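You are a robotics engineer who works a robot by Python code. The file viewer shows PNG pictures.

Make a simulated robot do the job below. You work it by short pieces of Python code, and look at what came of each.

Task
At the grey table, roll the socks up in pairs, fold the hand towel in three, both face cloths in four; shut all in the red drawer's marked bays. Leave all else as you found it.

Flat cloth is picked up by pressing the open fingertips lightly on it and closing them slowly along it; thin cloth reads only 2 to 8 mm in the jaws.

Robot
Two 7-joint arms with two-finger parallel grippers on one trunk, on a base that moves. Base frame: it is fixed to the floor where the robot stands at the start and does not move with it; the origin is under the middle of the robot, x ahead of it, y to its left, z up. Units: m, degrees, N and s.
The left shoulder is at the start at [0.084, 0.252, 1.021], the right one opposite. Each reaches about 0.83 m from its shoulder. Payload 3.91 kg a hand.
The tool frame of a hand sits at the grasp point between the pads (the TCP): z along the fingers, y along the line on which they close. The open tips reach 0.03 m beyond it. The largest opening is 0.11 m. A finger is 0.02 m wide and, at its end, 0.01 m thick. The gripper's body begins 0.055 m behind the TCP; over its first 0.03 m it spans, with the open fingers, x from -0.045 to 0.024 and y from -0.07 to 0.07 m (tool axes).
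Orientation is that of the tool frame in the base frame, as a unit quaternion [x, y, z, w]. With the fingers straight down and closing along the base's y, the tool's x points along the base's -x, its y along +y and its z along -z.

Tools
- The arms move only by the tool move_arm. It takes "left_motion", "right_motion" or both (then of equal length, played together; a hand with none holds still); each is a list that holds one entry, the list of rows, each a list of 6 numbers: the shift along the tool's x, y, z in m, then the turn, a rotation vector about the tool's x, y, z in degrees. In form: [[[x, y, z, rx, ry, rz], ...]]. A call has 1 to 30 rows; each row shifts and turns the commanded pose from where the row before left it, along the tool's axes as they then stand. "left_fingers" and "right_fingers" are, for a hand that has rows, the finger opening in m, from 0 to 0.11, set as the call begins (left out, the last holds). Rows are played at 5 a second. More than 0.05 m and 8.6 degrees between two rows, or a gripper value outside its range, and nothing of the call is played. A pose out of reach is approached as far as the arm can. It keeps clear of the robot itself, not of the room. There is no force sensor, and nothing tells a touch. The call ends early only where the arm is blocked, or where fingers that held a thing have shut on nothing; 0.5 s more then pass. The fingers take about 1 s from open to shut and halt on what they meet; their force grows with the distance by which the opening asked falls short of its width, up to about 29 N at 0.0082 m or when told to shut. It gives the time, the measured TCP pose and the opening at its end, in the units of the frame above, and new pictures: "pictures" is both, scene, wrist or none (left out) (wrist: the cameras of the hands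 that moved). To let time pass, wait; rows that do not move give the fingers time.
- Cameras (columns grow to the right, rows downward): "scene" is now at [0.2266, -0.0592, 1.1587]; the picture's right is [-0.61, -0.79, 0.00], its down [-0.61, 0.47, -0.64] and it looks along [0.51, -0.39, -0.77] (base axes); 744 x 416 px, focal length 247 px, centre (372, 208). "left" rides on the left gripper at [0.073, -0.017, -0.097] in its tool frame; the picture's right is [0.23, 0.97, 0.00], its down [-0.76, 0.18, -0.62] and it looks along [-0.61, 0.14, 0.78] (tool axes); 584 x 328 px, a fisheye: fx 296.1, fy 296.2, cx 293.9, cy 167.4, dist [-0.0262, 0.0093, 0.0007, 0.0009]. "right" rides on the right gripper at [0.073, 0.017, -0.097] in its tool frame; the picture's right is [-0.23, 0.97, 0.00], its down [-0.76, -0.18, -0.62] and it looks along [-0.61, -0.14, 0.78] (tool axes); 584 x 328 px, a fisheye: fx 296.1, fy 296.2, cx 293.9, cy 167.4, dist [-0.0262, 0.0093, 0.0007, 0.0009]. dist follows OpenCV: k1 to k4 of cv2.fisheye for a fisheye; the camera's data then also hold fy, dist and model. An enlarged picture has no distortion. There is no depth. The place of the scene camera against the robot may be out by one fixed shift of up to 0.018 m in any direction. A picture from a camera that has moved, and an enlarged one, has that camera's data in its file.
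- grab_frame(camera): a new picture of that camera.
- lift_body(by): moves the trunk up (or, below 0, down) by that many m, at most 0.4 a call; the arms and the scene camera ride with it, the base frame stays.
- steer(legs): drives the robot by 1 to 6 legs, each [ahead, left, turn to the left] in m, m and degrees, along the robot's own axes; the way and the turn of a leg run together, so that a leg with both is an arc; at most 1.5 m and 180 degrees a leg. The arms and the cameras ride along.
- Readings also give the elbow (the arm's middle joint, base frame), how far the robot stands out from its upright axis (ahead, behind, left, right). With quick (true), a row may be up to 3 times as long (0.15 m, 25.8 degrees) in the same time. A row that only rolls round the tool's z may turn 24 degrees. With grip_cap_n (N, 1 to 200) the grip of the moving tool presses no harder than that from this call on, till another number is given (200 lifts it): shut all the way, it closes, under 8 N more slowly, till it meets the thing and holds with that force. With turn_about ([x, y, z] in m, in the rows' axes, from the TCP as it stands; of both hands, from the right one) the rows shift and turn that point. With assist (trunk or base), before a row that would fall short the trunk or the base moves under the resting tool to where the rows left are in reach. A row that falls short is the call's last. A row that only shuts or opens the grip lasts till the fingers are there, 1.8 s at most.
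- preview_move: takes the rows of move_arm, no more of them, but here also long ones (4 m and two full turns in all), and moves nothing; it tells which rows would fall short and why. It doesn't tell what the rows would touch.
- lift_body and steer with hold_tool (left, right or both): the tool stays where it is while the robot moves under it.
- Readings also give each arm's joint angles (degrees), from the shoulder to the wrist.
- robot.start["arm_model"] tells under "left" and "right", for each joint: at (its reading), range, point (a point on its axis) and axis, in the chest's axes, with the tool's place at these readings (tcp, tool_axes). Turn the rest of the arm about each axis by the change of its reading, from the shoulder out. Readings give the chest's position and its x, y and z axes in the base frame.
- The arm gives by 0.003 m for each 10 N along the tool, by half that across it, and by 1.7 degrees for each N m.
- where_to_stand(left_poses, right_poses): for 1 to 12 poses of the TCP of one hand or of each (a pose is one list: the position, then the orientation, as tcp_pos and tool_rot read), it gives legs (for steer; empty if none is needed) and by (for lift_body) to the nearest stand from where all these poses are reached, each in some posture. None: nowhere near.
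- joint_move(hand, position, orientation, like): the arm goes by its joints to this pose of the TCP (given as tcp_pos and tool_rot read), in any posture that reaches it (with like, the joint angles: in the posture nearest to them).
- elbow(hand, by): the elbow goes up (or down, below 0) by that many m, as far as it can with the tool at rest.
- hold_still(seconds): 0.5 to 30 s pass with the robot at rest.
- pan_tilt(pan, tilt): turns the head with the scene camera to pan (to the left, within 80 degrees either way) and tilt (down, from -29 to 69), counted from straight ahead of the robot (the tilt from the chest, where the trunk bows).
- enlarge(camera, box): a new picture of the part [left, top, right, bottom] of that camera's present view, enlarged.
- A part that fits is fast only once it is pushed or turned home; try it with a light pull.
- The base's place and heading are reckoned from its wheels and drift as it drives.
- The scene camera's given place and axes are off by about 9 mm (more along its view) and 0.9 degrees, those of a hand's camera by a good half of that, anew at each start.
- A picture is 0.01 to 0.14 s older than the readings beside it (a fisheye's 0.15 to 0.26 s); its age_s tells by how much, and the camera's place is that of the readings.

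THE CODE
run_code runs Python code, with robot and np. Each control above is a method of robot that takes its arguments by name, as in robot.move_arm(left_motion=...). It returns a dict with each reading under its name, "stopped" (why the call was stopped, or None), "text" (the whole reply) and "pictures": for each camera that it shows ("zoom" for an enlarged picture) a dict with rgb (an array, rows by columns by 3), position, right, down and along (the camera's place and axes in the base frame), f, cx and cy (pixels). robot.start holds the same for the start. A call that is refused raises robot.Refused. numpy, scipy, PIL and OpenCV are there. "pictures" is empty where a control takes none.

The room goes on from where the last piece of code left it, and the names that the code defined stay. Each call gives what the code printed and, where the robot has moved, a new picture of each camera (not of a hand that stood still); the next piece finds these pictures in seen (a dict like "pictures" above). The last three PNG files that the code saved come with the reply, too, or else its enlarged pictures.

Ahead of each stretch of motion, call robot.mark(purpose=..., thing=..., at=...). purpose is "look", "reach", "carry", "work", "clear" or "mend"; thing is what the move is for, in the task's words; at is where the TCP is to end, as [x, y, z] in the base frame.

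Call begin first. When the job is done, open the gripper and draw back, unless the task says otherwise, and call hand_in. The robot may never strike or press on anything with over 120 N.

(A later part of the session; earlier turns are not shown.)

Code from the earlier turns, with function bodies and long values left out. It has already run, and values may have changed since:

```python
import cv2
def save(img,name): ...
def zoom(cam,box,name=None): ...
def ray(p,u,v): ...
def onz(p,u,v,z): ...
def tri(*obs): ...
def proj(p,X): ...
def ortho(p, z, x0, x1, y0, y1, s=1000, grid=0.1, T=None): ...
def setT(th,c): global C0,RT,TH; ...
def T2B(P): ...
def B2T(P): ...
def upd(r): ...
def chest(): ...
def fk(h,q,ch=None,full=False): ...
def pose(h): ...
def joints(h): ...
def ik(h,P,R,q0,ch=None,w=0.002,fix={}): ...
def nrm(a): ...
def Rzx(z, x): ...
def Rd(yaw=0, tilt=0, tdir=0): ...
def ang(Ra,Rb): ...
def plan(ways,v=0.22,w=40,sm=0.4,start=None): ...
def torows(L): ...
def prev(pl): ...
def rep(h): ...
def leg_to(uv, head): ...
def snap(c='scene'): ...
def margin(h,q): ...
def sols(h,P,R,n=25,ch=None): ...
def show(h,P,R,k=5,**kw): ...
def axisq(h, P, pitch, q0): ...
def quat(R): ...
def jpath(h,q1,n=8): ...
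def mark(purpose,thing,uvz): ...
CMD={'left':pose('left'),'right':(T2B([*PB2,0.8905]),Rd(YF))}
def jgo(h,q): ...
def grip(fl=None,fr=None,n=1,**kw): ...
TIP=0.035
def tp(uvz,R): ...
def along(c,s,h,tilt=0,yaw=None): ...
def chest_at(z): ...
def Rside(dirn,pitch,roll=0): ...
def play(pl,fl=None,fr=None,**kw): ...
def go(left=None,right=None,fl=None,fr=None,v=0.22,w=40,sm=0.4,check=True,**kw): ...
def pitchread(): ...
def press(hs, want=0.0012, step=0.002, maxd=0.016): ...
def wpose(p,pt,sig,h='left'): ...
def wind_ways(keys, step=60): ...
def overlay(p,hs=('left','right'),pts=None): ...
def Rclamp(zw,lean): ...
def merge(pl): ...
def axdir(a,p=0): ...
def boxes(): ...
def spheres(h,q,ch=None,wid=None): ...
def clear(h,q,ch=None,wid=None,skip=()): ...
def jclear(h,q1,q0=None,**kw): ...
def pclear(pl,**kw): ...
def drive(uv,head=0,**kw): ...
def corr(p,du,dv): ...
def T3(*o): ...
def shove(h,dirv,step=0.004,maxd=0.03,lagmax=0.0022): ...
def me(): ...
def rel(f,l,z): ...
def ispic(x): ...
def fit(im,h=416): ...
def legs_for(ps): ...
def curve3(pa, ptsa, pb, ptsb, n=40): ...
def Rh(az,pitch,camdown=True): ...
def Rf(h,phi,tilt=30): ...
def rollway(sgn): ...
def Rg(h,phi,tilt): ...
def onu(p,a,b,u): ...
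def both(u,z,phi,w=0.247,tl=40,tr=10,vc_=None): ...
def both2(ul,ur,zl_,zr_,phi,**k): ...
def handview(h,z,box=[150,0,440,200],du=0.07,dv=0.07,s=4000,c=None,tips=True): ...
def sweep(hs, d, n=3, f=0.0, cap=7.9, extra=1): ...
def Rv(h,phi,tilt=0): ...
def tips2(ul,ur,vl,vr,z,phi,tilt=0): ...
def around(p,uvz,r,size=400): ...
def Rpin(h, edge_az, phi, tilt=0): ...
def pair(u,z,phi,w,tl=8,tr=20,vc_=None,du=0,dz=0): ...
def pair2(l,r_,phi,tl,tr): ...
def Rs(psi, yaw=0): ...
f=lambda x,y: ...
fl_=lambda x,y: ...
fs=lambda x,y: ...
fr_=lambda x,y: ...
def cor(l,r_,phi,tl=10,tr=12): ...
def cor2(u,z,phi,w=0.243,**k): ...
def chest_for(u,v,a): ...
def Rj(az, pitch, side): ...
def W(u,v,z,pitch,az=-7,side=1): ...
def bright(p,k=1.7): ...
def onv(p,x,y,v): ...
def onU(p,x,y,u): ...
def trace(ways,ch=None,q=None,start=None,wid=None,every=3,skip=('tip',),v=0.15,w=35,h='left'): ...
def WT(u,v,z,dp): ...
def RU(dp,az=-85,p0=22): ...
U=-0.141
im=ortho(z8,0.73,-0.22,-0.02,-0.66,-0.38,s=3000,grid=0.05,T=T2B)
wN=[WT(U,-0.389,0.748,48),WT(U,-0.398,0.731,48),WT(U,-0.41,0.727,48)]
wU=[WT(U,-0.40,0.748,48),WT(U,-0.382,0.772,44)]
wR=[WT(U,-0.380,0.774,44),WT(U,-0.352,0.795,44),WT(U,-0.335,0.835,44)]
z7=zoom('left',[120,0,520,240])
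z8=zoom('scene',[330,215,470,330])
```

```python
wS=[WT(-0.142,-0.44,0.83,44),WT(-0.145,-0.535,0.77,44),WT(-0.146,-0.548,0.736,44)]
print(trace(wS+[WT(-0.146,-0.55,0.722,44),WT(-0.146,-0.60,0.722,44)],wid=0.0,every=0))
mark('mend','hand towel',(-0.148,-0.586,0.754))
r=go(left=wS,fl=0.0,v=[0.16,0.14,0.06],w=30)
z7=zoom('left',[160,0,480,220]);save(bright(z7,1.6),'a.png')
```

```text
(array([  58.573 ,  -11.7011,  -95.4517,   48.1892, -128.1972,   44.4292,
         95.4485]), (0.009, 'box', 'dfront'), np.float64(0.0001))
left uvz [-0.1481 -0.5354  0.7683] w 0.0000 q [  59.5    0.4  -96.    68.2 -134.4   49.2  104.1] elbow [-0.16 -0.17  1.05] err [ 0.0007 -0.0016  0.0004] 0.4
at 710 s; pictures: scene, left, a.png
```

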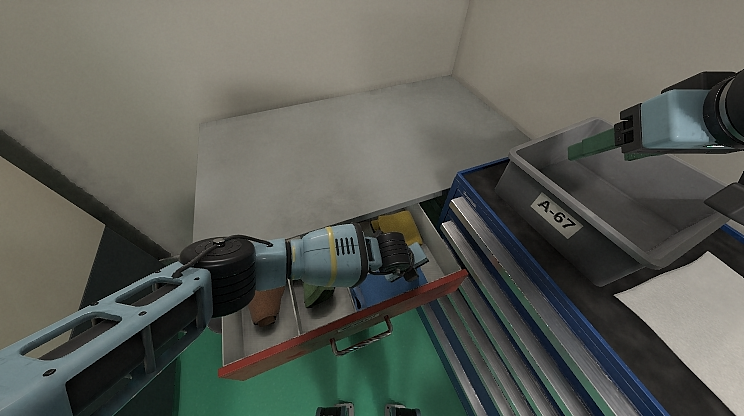

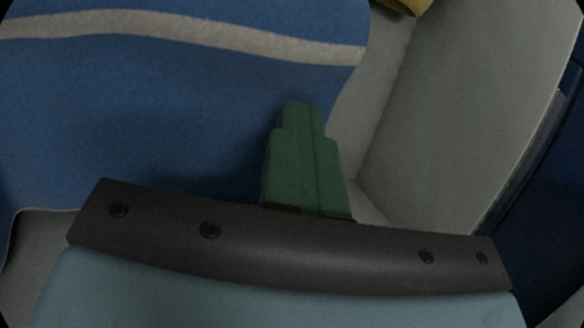

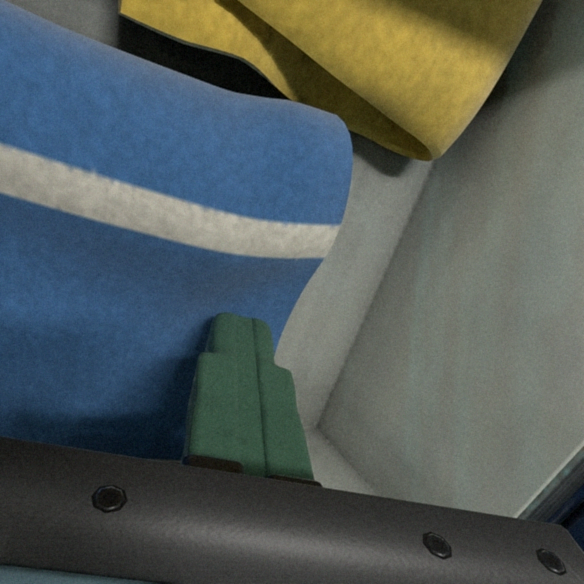

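```python
def pitchread(): return 0.0
r=go(left=[WT(-0.145,-0.546,0.726,44)],v=0.04,w=30,sm=0.2)
press('left',want=0.0013,step=0.002,maxd=0.012)
P,R=CMD['left'];print(B2T(P+TIP*R[:,2]))
z7=zoom('left',[160,0,480,220]);save(bright(z7,1.6),'a.png')
```

```text
left uvz [-0.1475 -0.5329  0.7587] w 0.0000 q [  58.6    0.2  -96.2   66.7 -134.6   47.9  103.4] elbow [-0.16 -0.17  1.05] err [ 0.0003 -0.0011  0.0008] 0.4
{'left': (np.float64(0.7579), np.float64(0.0008))} pitch 0.000
{'left': (np.float64(0.7573), np.float64(0.0004))} pitch 0.000
{'left': (np.float64(0.7553), np.float64(0.0009))} pitch 0.000
{'left': (np.float64(0.7547), np.float64(0.0014))} pitch 0.000
[-0.145  -0.546   0.7228]
at 712 s; pictures: scene, left, a.png
```

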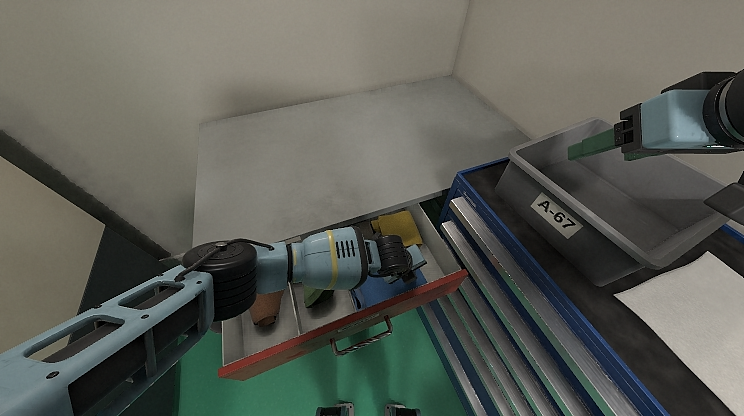

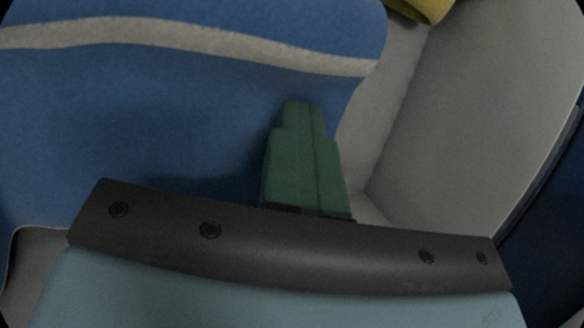

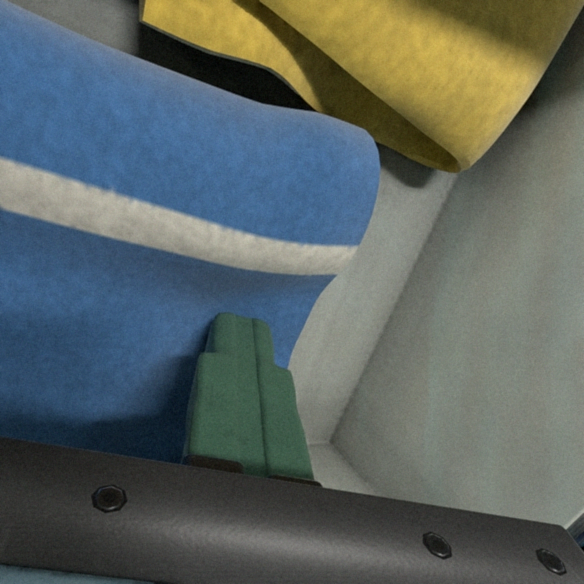

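```python
r=go(left=[WT(-0.146,-0.596,0.7226,44)],v=0.04,w=30)
z7=zoom('left',[0,0,520,260]);save(bright(z7,1.6),'a.png')
z8=zoom('scene',[330,215,470,330]);save(bright(z8,1.6),'b.png')
```

```text
left uvz [-0.1484 -0.5819  0.7557] w 0.0000 q [  58.2  -10.6  -94.7   50.1 -129.8   45.2   96. ] elbow [-0.19 -0.22  1.05] err [ 0.0005 -0.      0.0012] 0.5
at 714 s; pictures: scene, left, a.png, b.png
```

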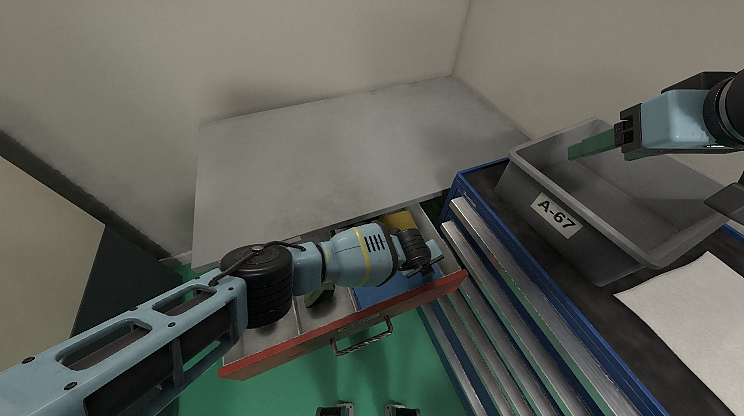

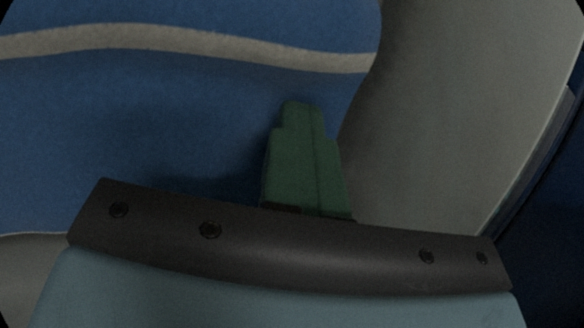

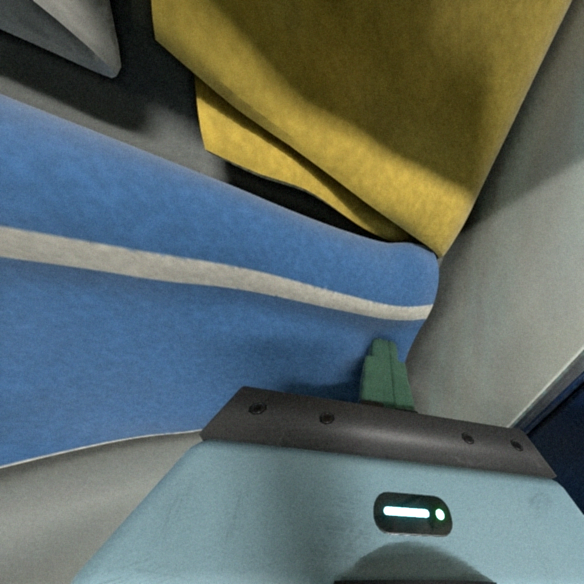

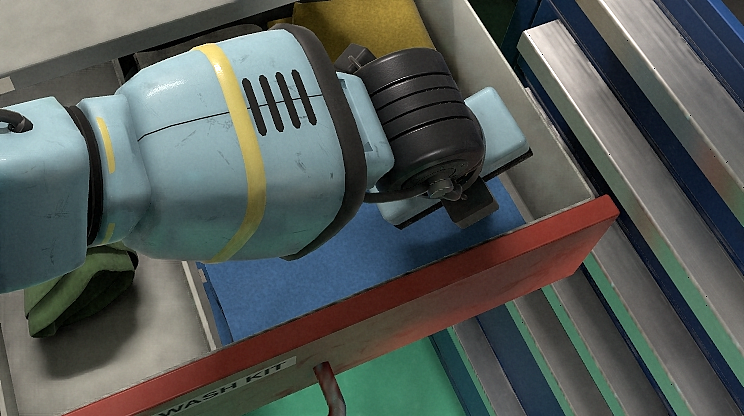

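```python
for yaw,vv in [(180,-0.2),(180,-0.14),(165,-0.16)]:
    wX=[WT(-0.146,-0.592,0.77,44),WT(-0.15,-0.52,0.88,50),tp((-0.245,vv-0.06,0.89),Rd(yaw,0,0)),tp((-0.268,vv,0.86),Rd(yaw,3,0)),tp((-0.268,vv,0.797),Rd(yaw,5,0))]
    wY=[tp((-0.245,vv,0.795),Rd(yaw,6,0)),tp((-0.02,vv,0.795),Rd(yaw,30,0))]
    print(yaw,vv,trace(wX,wid=0.03,every=0));
    q_,_,_=trace(wX,wid=0.03,every=0);print(ik('left',*wY[-1],q_,w=0.01)[0].round())
    pl=plan({'left':wX+wY},0.24,41,0.2,CMD);print(len(pl['left']),prev(pl)['text'])
```

```text
180 -0.2 (array([  60.454 ,   40.0694, -112.0918,  135.4795, -147.0742,   85.2452,
        126.6939]), (0.012, 'box', 'dfront'), np.float64(0.0))
[  72.   45. -111.  114. -156.   73.  113.]
19 every row is in reach
180 -0.14 (array([  59.4027,   52.1613, -115.9324,  140.4764, -153.7577,   80.7709,
        122.8849]), (0.012, 'box', 'dfront'), np.float64(0.0239))
[  71.   55. -112.  118. -160.   69.  111.]
21 left hand would fall short: row 12, 13 (row 12: joint 4 at its end (1 is at the shoulder); short by 0.027 m and 1.0 degrees; another posture of the arm reaches the last pose; with assist the robot looks for a place from which the rows are in reach)
165 -0.16 (array([  62.3949,   47.1039, -117.524 ,  139.0538, -151.1632,   81.5336,
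        111.2677]), (0.012, 'box', 'dfront'), np.float64(0.0159))
[  74.   51. -115.  117. -158.   70.   99.]
20 left hand would fall short: row 12 (row 12: joint 4 at its end (1 is at the shoulder); short by 0.041 m and 2.0 degrees; another posture of the arm reaches the last pose; with assist the robot looks for a place from which the rows are in reach)
at 714 s; pictures: scene
```

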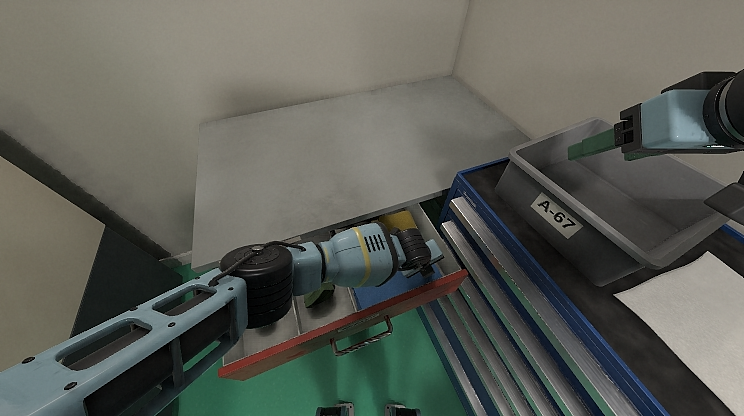

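```python
vv=-0.24
wX=[WT(-0.146,-0.592,0.77,44),WT(-0.15,-0.52,0.87,50),tp((-0.235,vv-0.07,0.88),Rd(180,0,0)),tp((-0.264,vv,0.85),Rd(180,3,0))]
print(trace(wX,wid=0.03,every=0))
mark('reach','red drawer',(-0.266,-0.24,0.83))
r=go(left=wX,v=[0.1,0.2,0.22,0.15],w=36)
z8=zoom('scene',[320,195,475,325]);save(bright(z8,1.6),'a.png')
im=ortho(z8,0.728,-0.24,0.1,-0.66,-0.33,s=2400,grid=0.05,T=T2B);save(np.clip(im.astype(float)*1.7,0,255).astype(np.uint8),'b.png')
z7=zoom('left',[0,0,584,328]);save(bright(z7,1.5),'c.png')
```

```text
(array([  66.6408,   34.2547, -105.4562,  137.6951, -133.5239,   90.2352,
        128.7184]), (0.012, 'box', 'dfront'), np.float64(0.0))
left uvz [-0.2656 -0.241   0.8843] w 0.0000 q [  68.2   33.8 -107.   137.6 -133.2   89.1  129.8] elbow [-0.1   0.01  1.11] err [ 0.0003 -0.001  -0.0007] 0.2
at 718 s; pictures: scene, left, a.png, b.png, c.png
```

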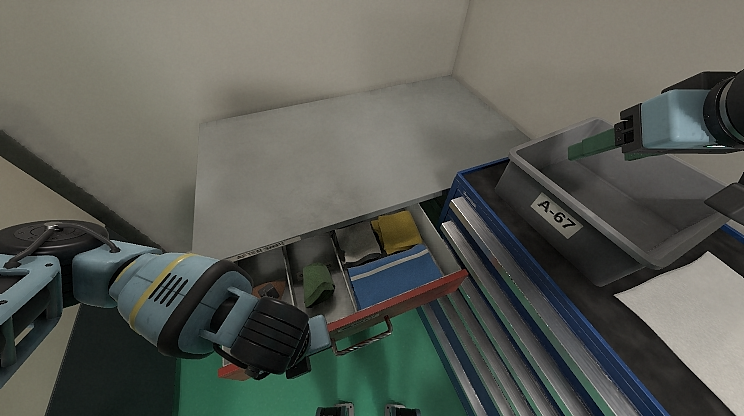

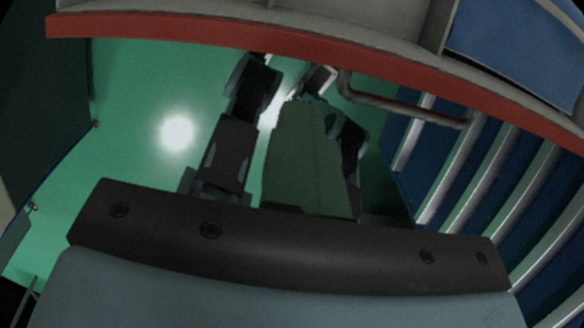

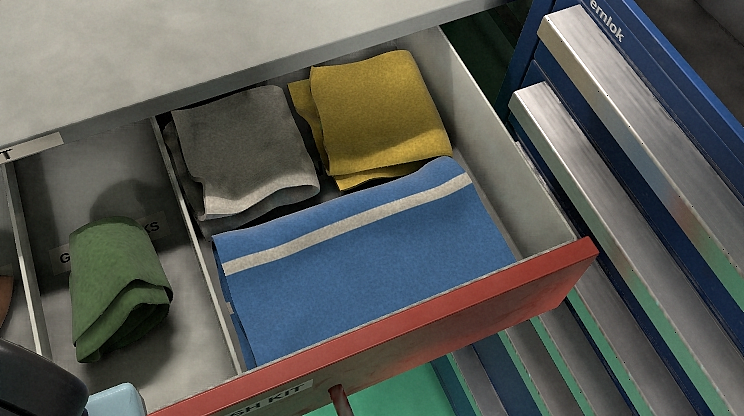

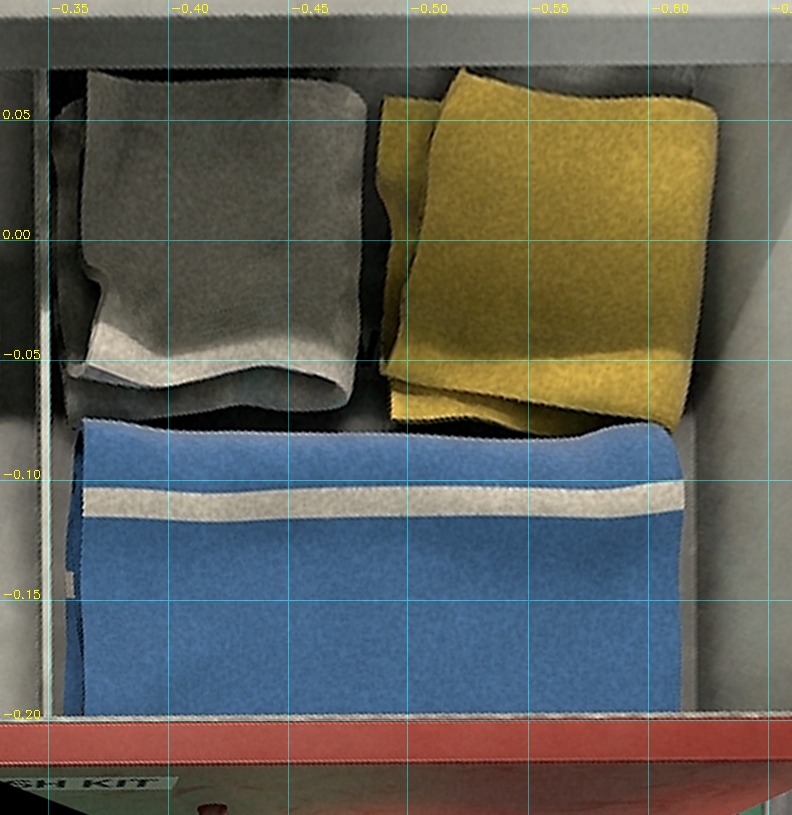

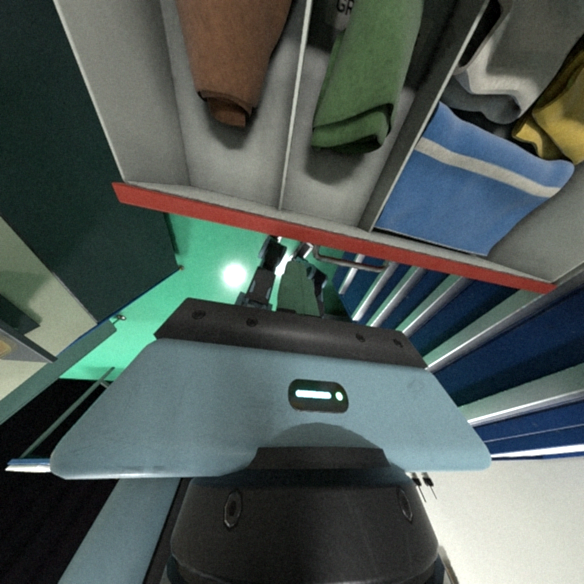

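```python
za=zoom('left',[430,0,584,140]);save(bright(za,1.8),'a.png')
zb=zoom('left',[330,0,584,160]);save(bright(zb,1.7),'b.png')
zc=zoom('scene',[405,228,455,288]);save(bright(zc,1.8),'c.png')
```

```text
at 718 s; pictures: a.png, b.png, c.png
```

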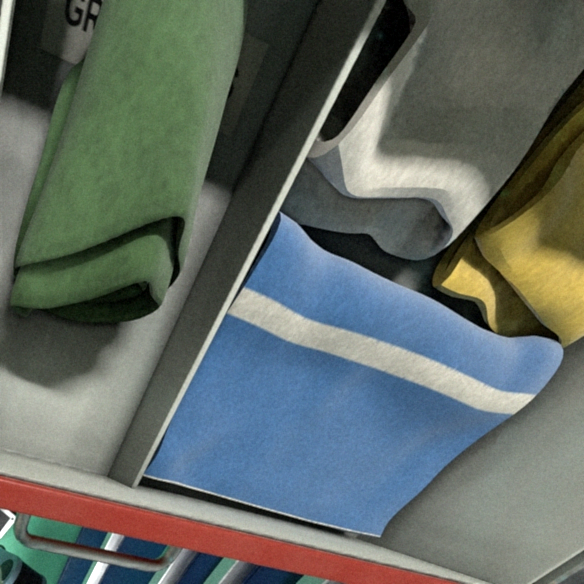

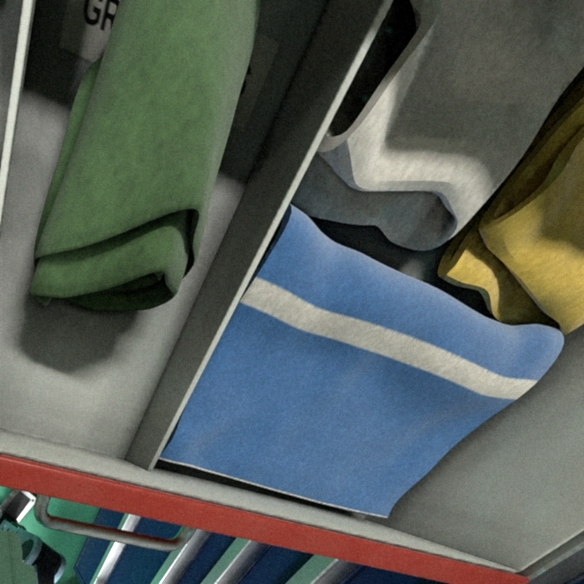

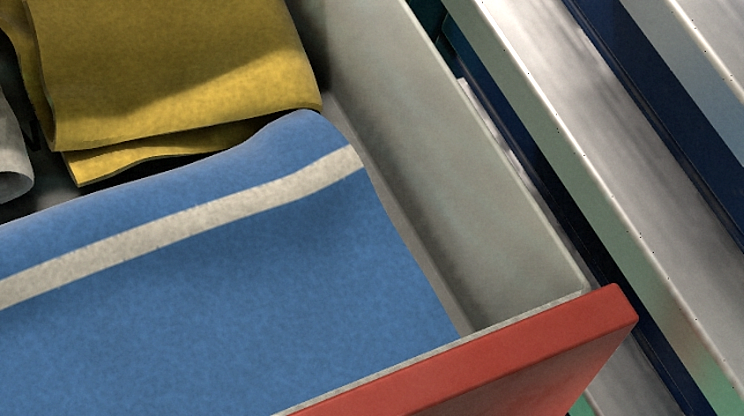

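```python
wY=[tp((-0.263,vv,0.80),Rd(180,5,0)),tp((-0.245,vv,0.796),Rd(180,7,0)),tp((-0.06,vv,0.795),Rd(180,27,0)),tp((-0.022,vv,0.795),Rd(180,30,0))]
vs=[0.1,0.04,0.1,0.05]
pl=plan({'left':wY},vs,30,0.4,CMD);print(len(pl['left']),prev(pl)['text'])
DO=0.0
q_,_,_=ik('left',*tp((-0.004,vv,0.795),Rd(180,30,0)),[72,40,-111,114,-150,73,113],w=0.01);print(q_.round(),clear('left',q_,wid=0,skip=('tip',)))
mark('work','red drawer',(-0.022,-0.24,0.825))
r=go(left=wY,v=vs,w=30)
z8=zoom('scene',[180,170,480,330]);save(bright(z8,1.4),'a.png')
```

```text
20 every row is in reach
[  74.   38. -110.  107. -152.   73.  112.] (0.054, 'rail', 'top')
left uvz [-0.0396 -0.2408  0.8256] w 0.0000 q [  73.7   37.5 -112.1  110.  -153.1   75.3  115.4] elbow [-0.09  0.03  1.14] err [-0.0001 -0.0008  0.0003] 0.1
at 722 s; pictures: scene, left, a.png
```

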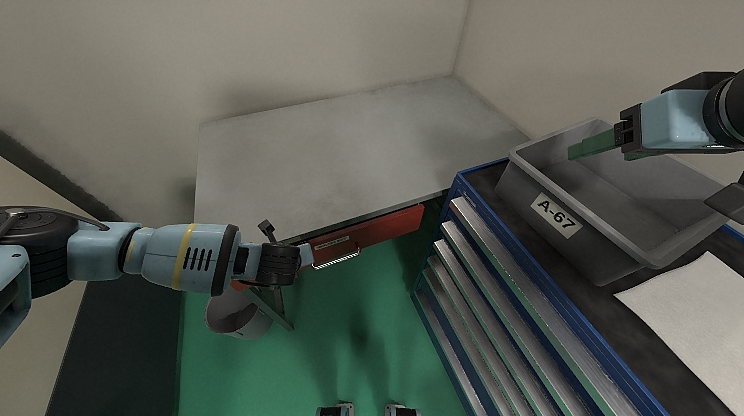

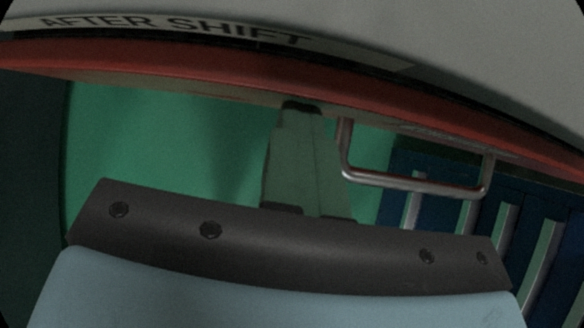

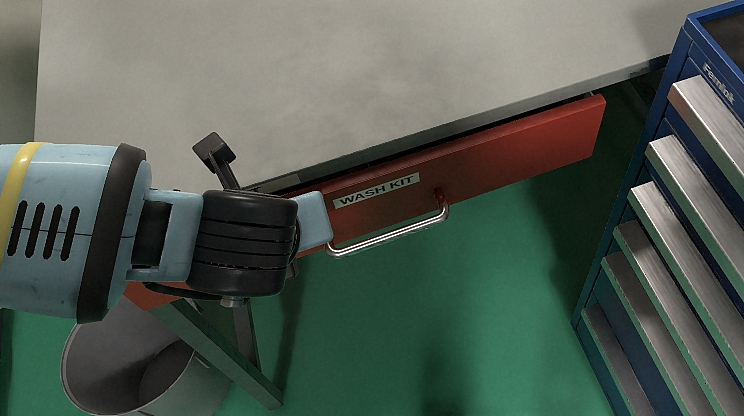

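```python
r=go(left=[tp((-0.008,vv,0.795),Rd(180,30,0))],v=0.03,w=30,sm=0.2)
shove('left',RT[:,0],step=0.004,maxd=0.02,lagmax=0.002)
P,R=pose('left');print('\ntips',B2T(P+TIP*R[:,2]).round(4))
z8=zoom('scene',[290,180,450,280]);save(bright(z8,1.5),'a.png')
```

```text
left uvz [-0.0257 -0.2407  0.8253] w 0.0000 q [  74.1   37.8 -111.5  107.9 -152.2   73.4  113.5] elbow [-0.09  0.03  1.14] err [-0.0002 -0.0007 -0.    ] 0.2
-0.0255 0.0002 | -0.0215 0.0003 | -0.0175 0.0001 | -0.0135 0.0028 | 
tips [ 0.0011 -0.2405  0.7951]
at 726 s; pictures: scene, left, a.png
```

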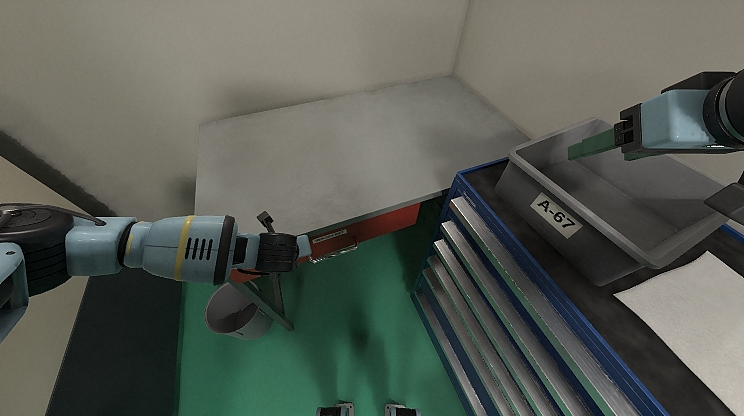

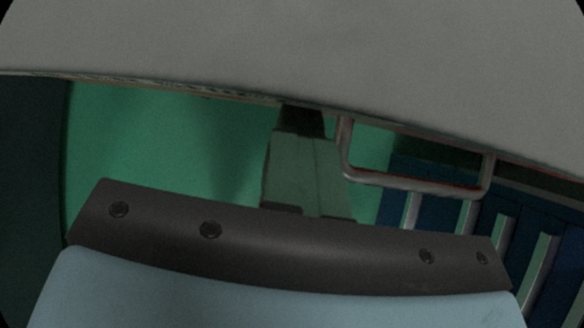

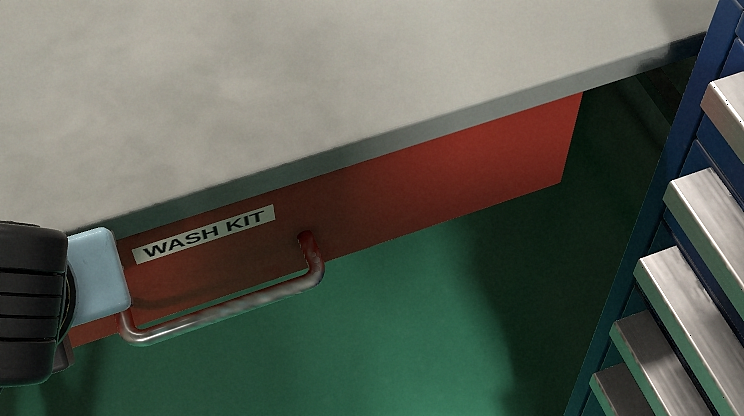

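```python
wZ=[tp((-0.045,vv,0.80),Rd(180,28,0)),tp((-0.10,vv-0.01,0.86),Rd(180,20,0)),tp((-0.135,vv-0.02,0.93),Rd(180,12,0))]
print(trace(wZ,wid=0.08,every=0))
mark('clear','red drawer',(-0.142,-0.26,0.964))
r=go(left=wZ,fl=0.08,v=[0.1,0.16,0.16],w=30)
s=snap('scene');save(cv2.resize(bright(s,1.2),None,fx=2,fy=2,interpolation=cv2.INTER_CUBIC),'a.png')
z8=zoom('scene',[180,170,480,330]);save(bright(z8,1.4),'b.png')
```

```text
(array([  84.0457,   38.8771,  -99.0959,  132.0993, -120.1806,   89.5892,
        116.6409]), (0.054, 'rail', 'top'), np.float64(0.0))
left uvz [-0.1419 -0.2602  0.9639] w 0.0803 q [  84.1   38.9  -99.2  132.4 -120.5   89.6  116.8] elbow [-0.07  0.03  1.19] err [ 0.0003 -0.0002 -0.0003] 0.3
at 728 s; pictures: scene, left, a.png, b.png
```

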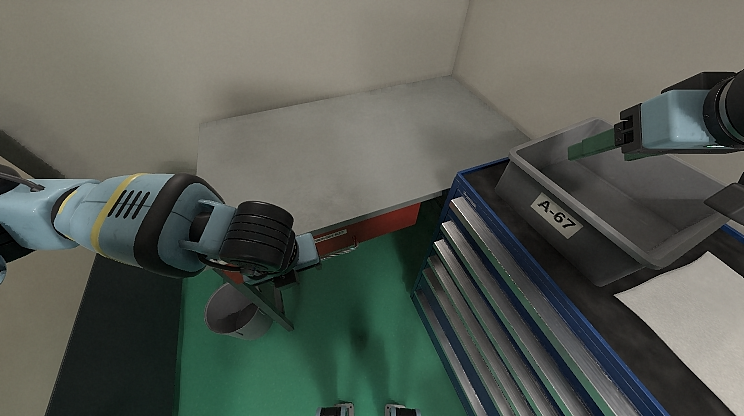

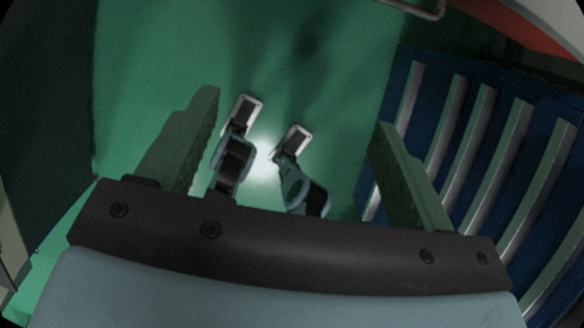

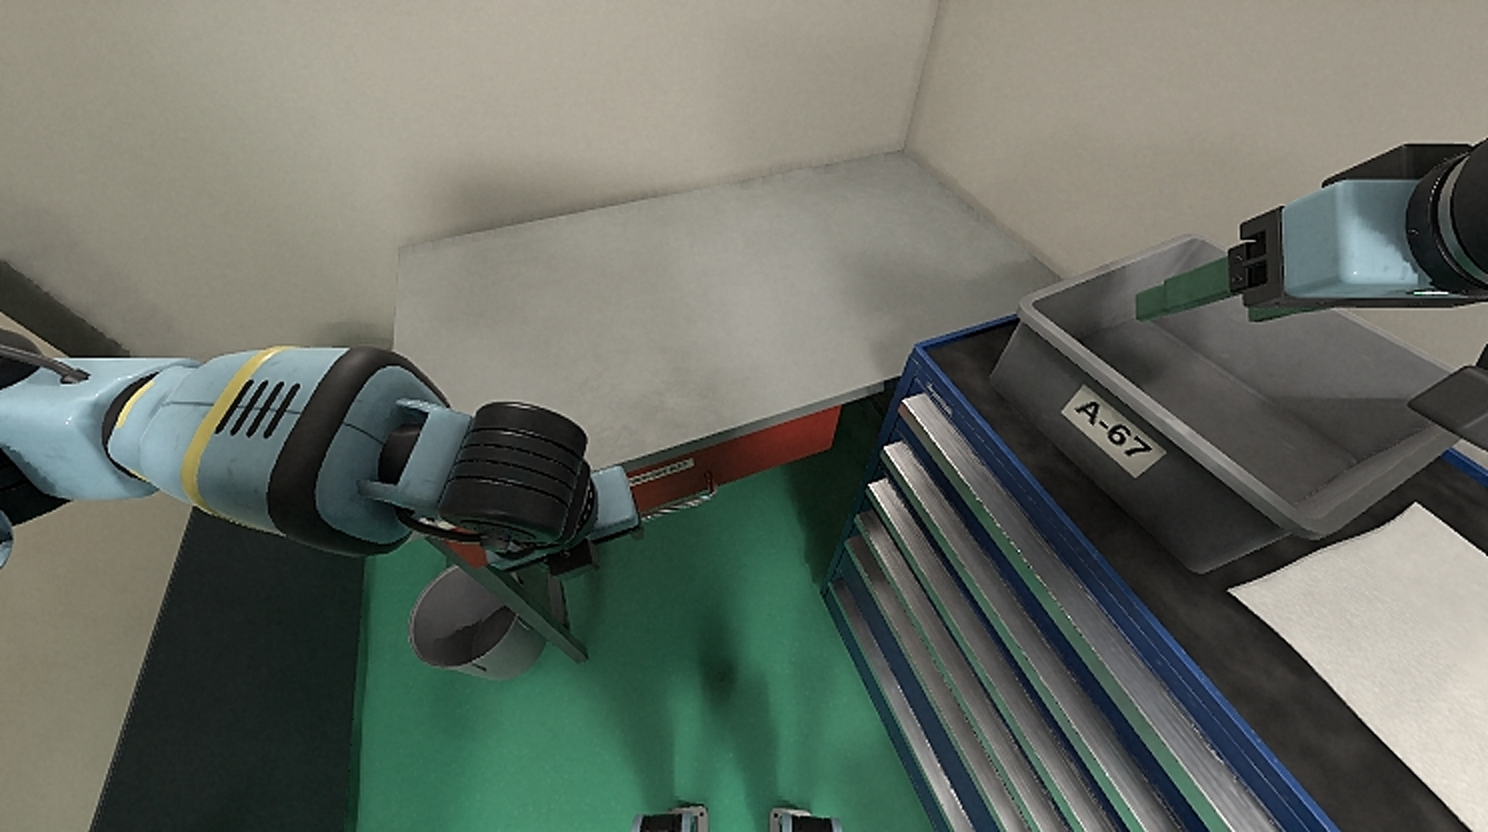

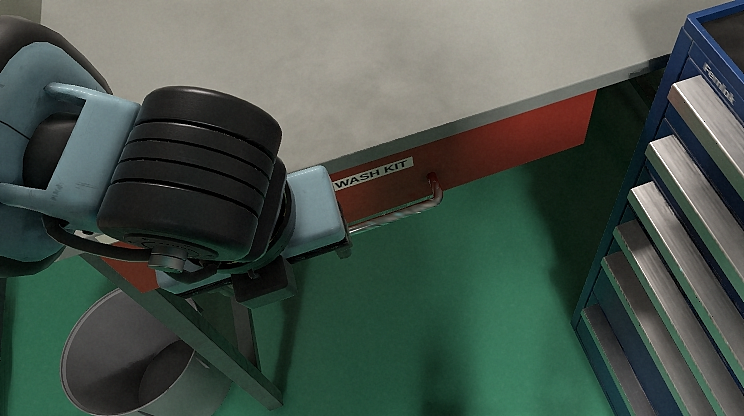

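Request:
hand_in()

```text
Handed in.
```

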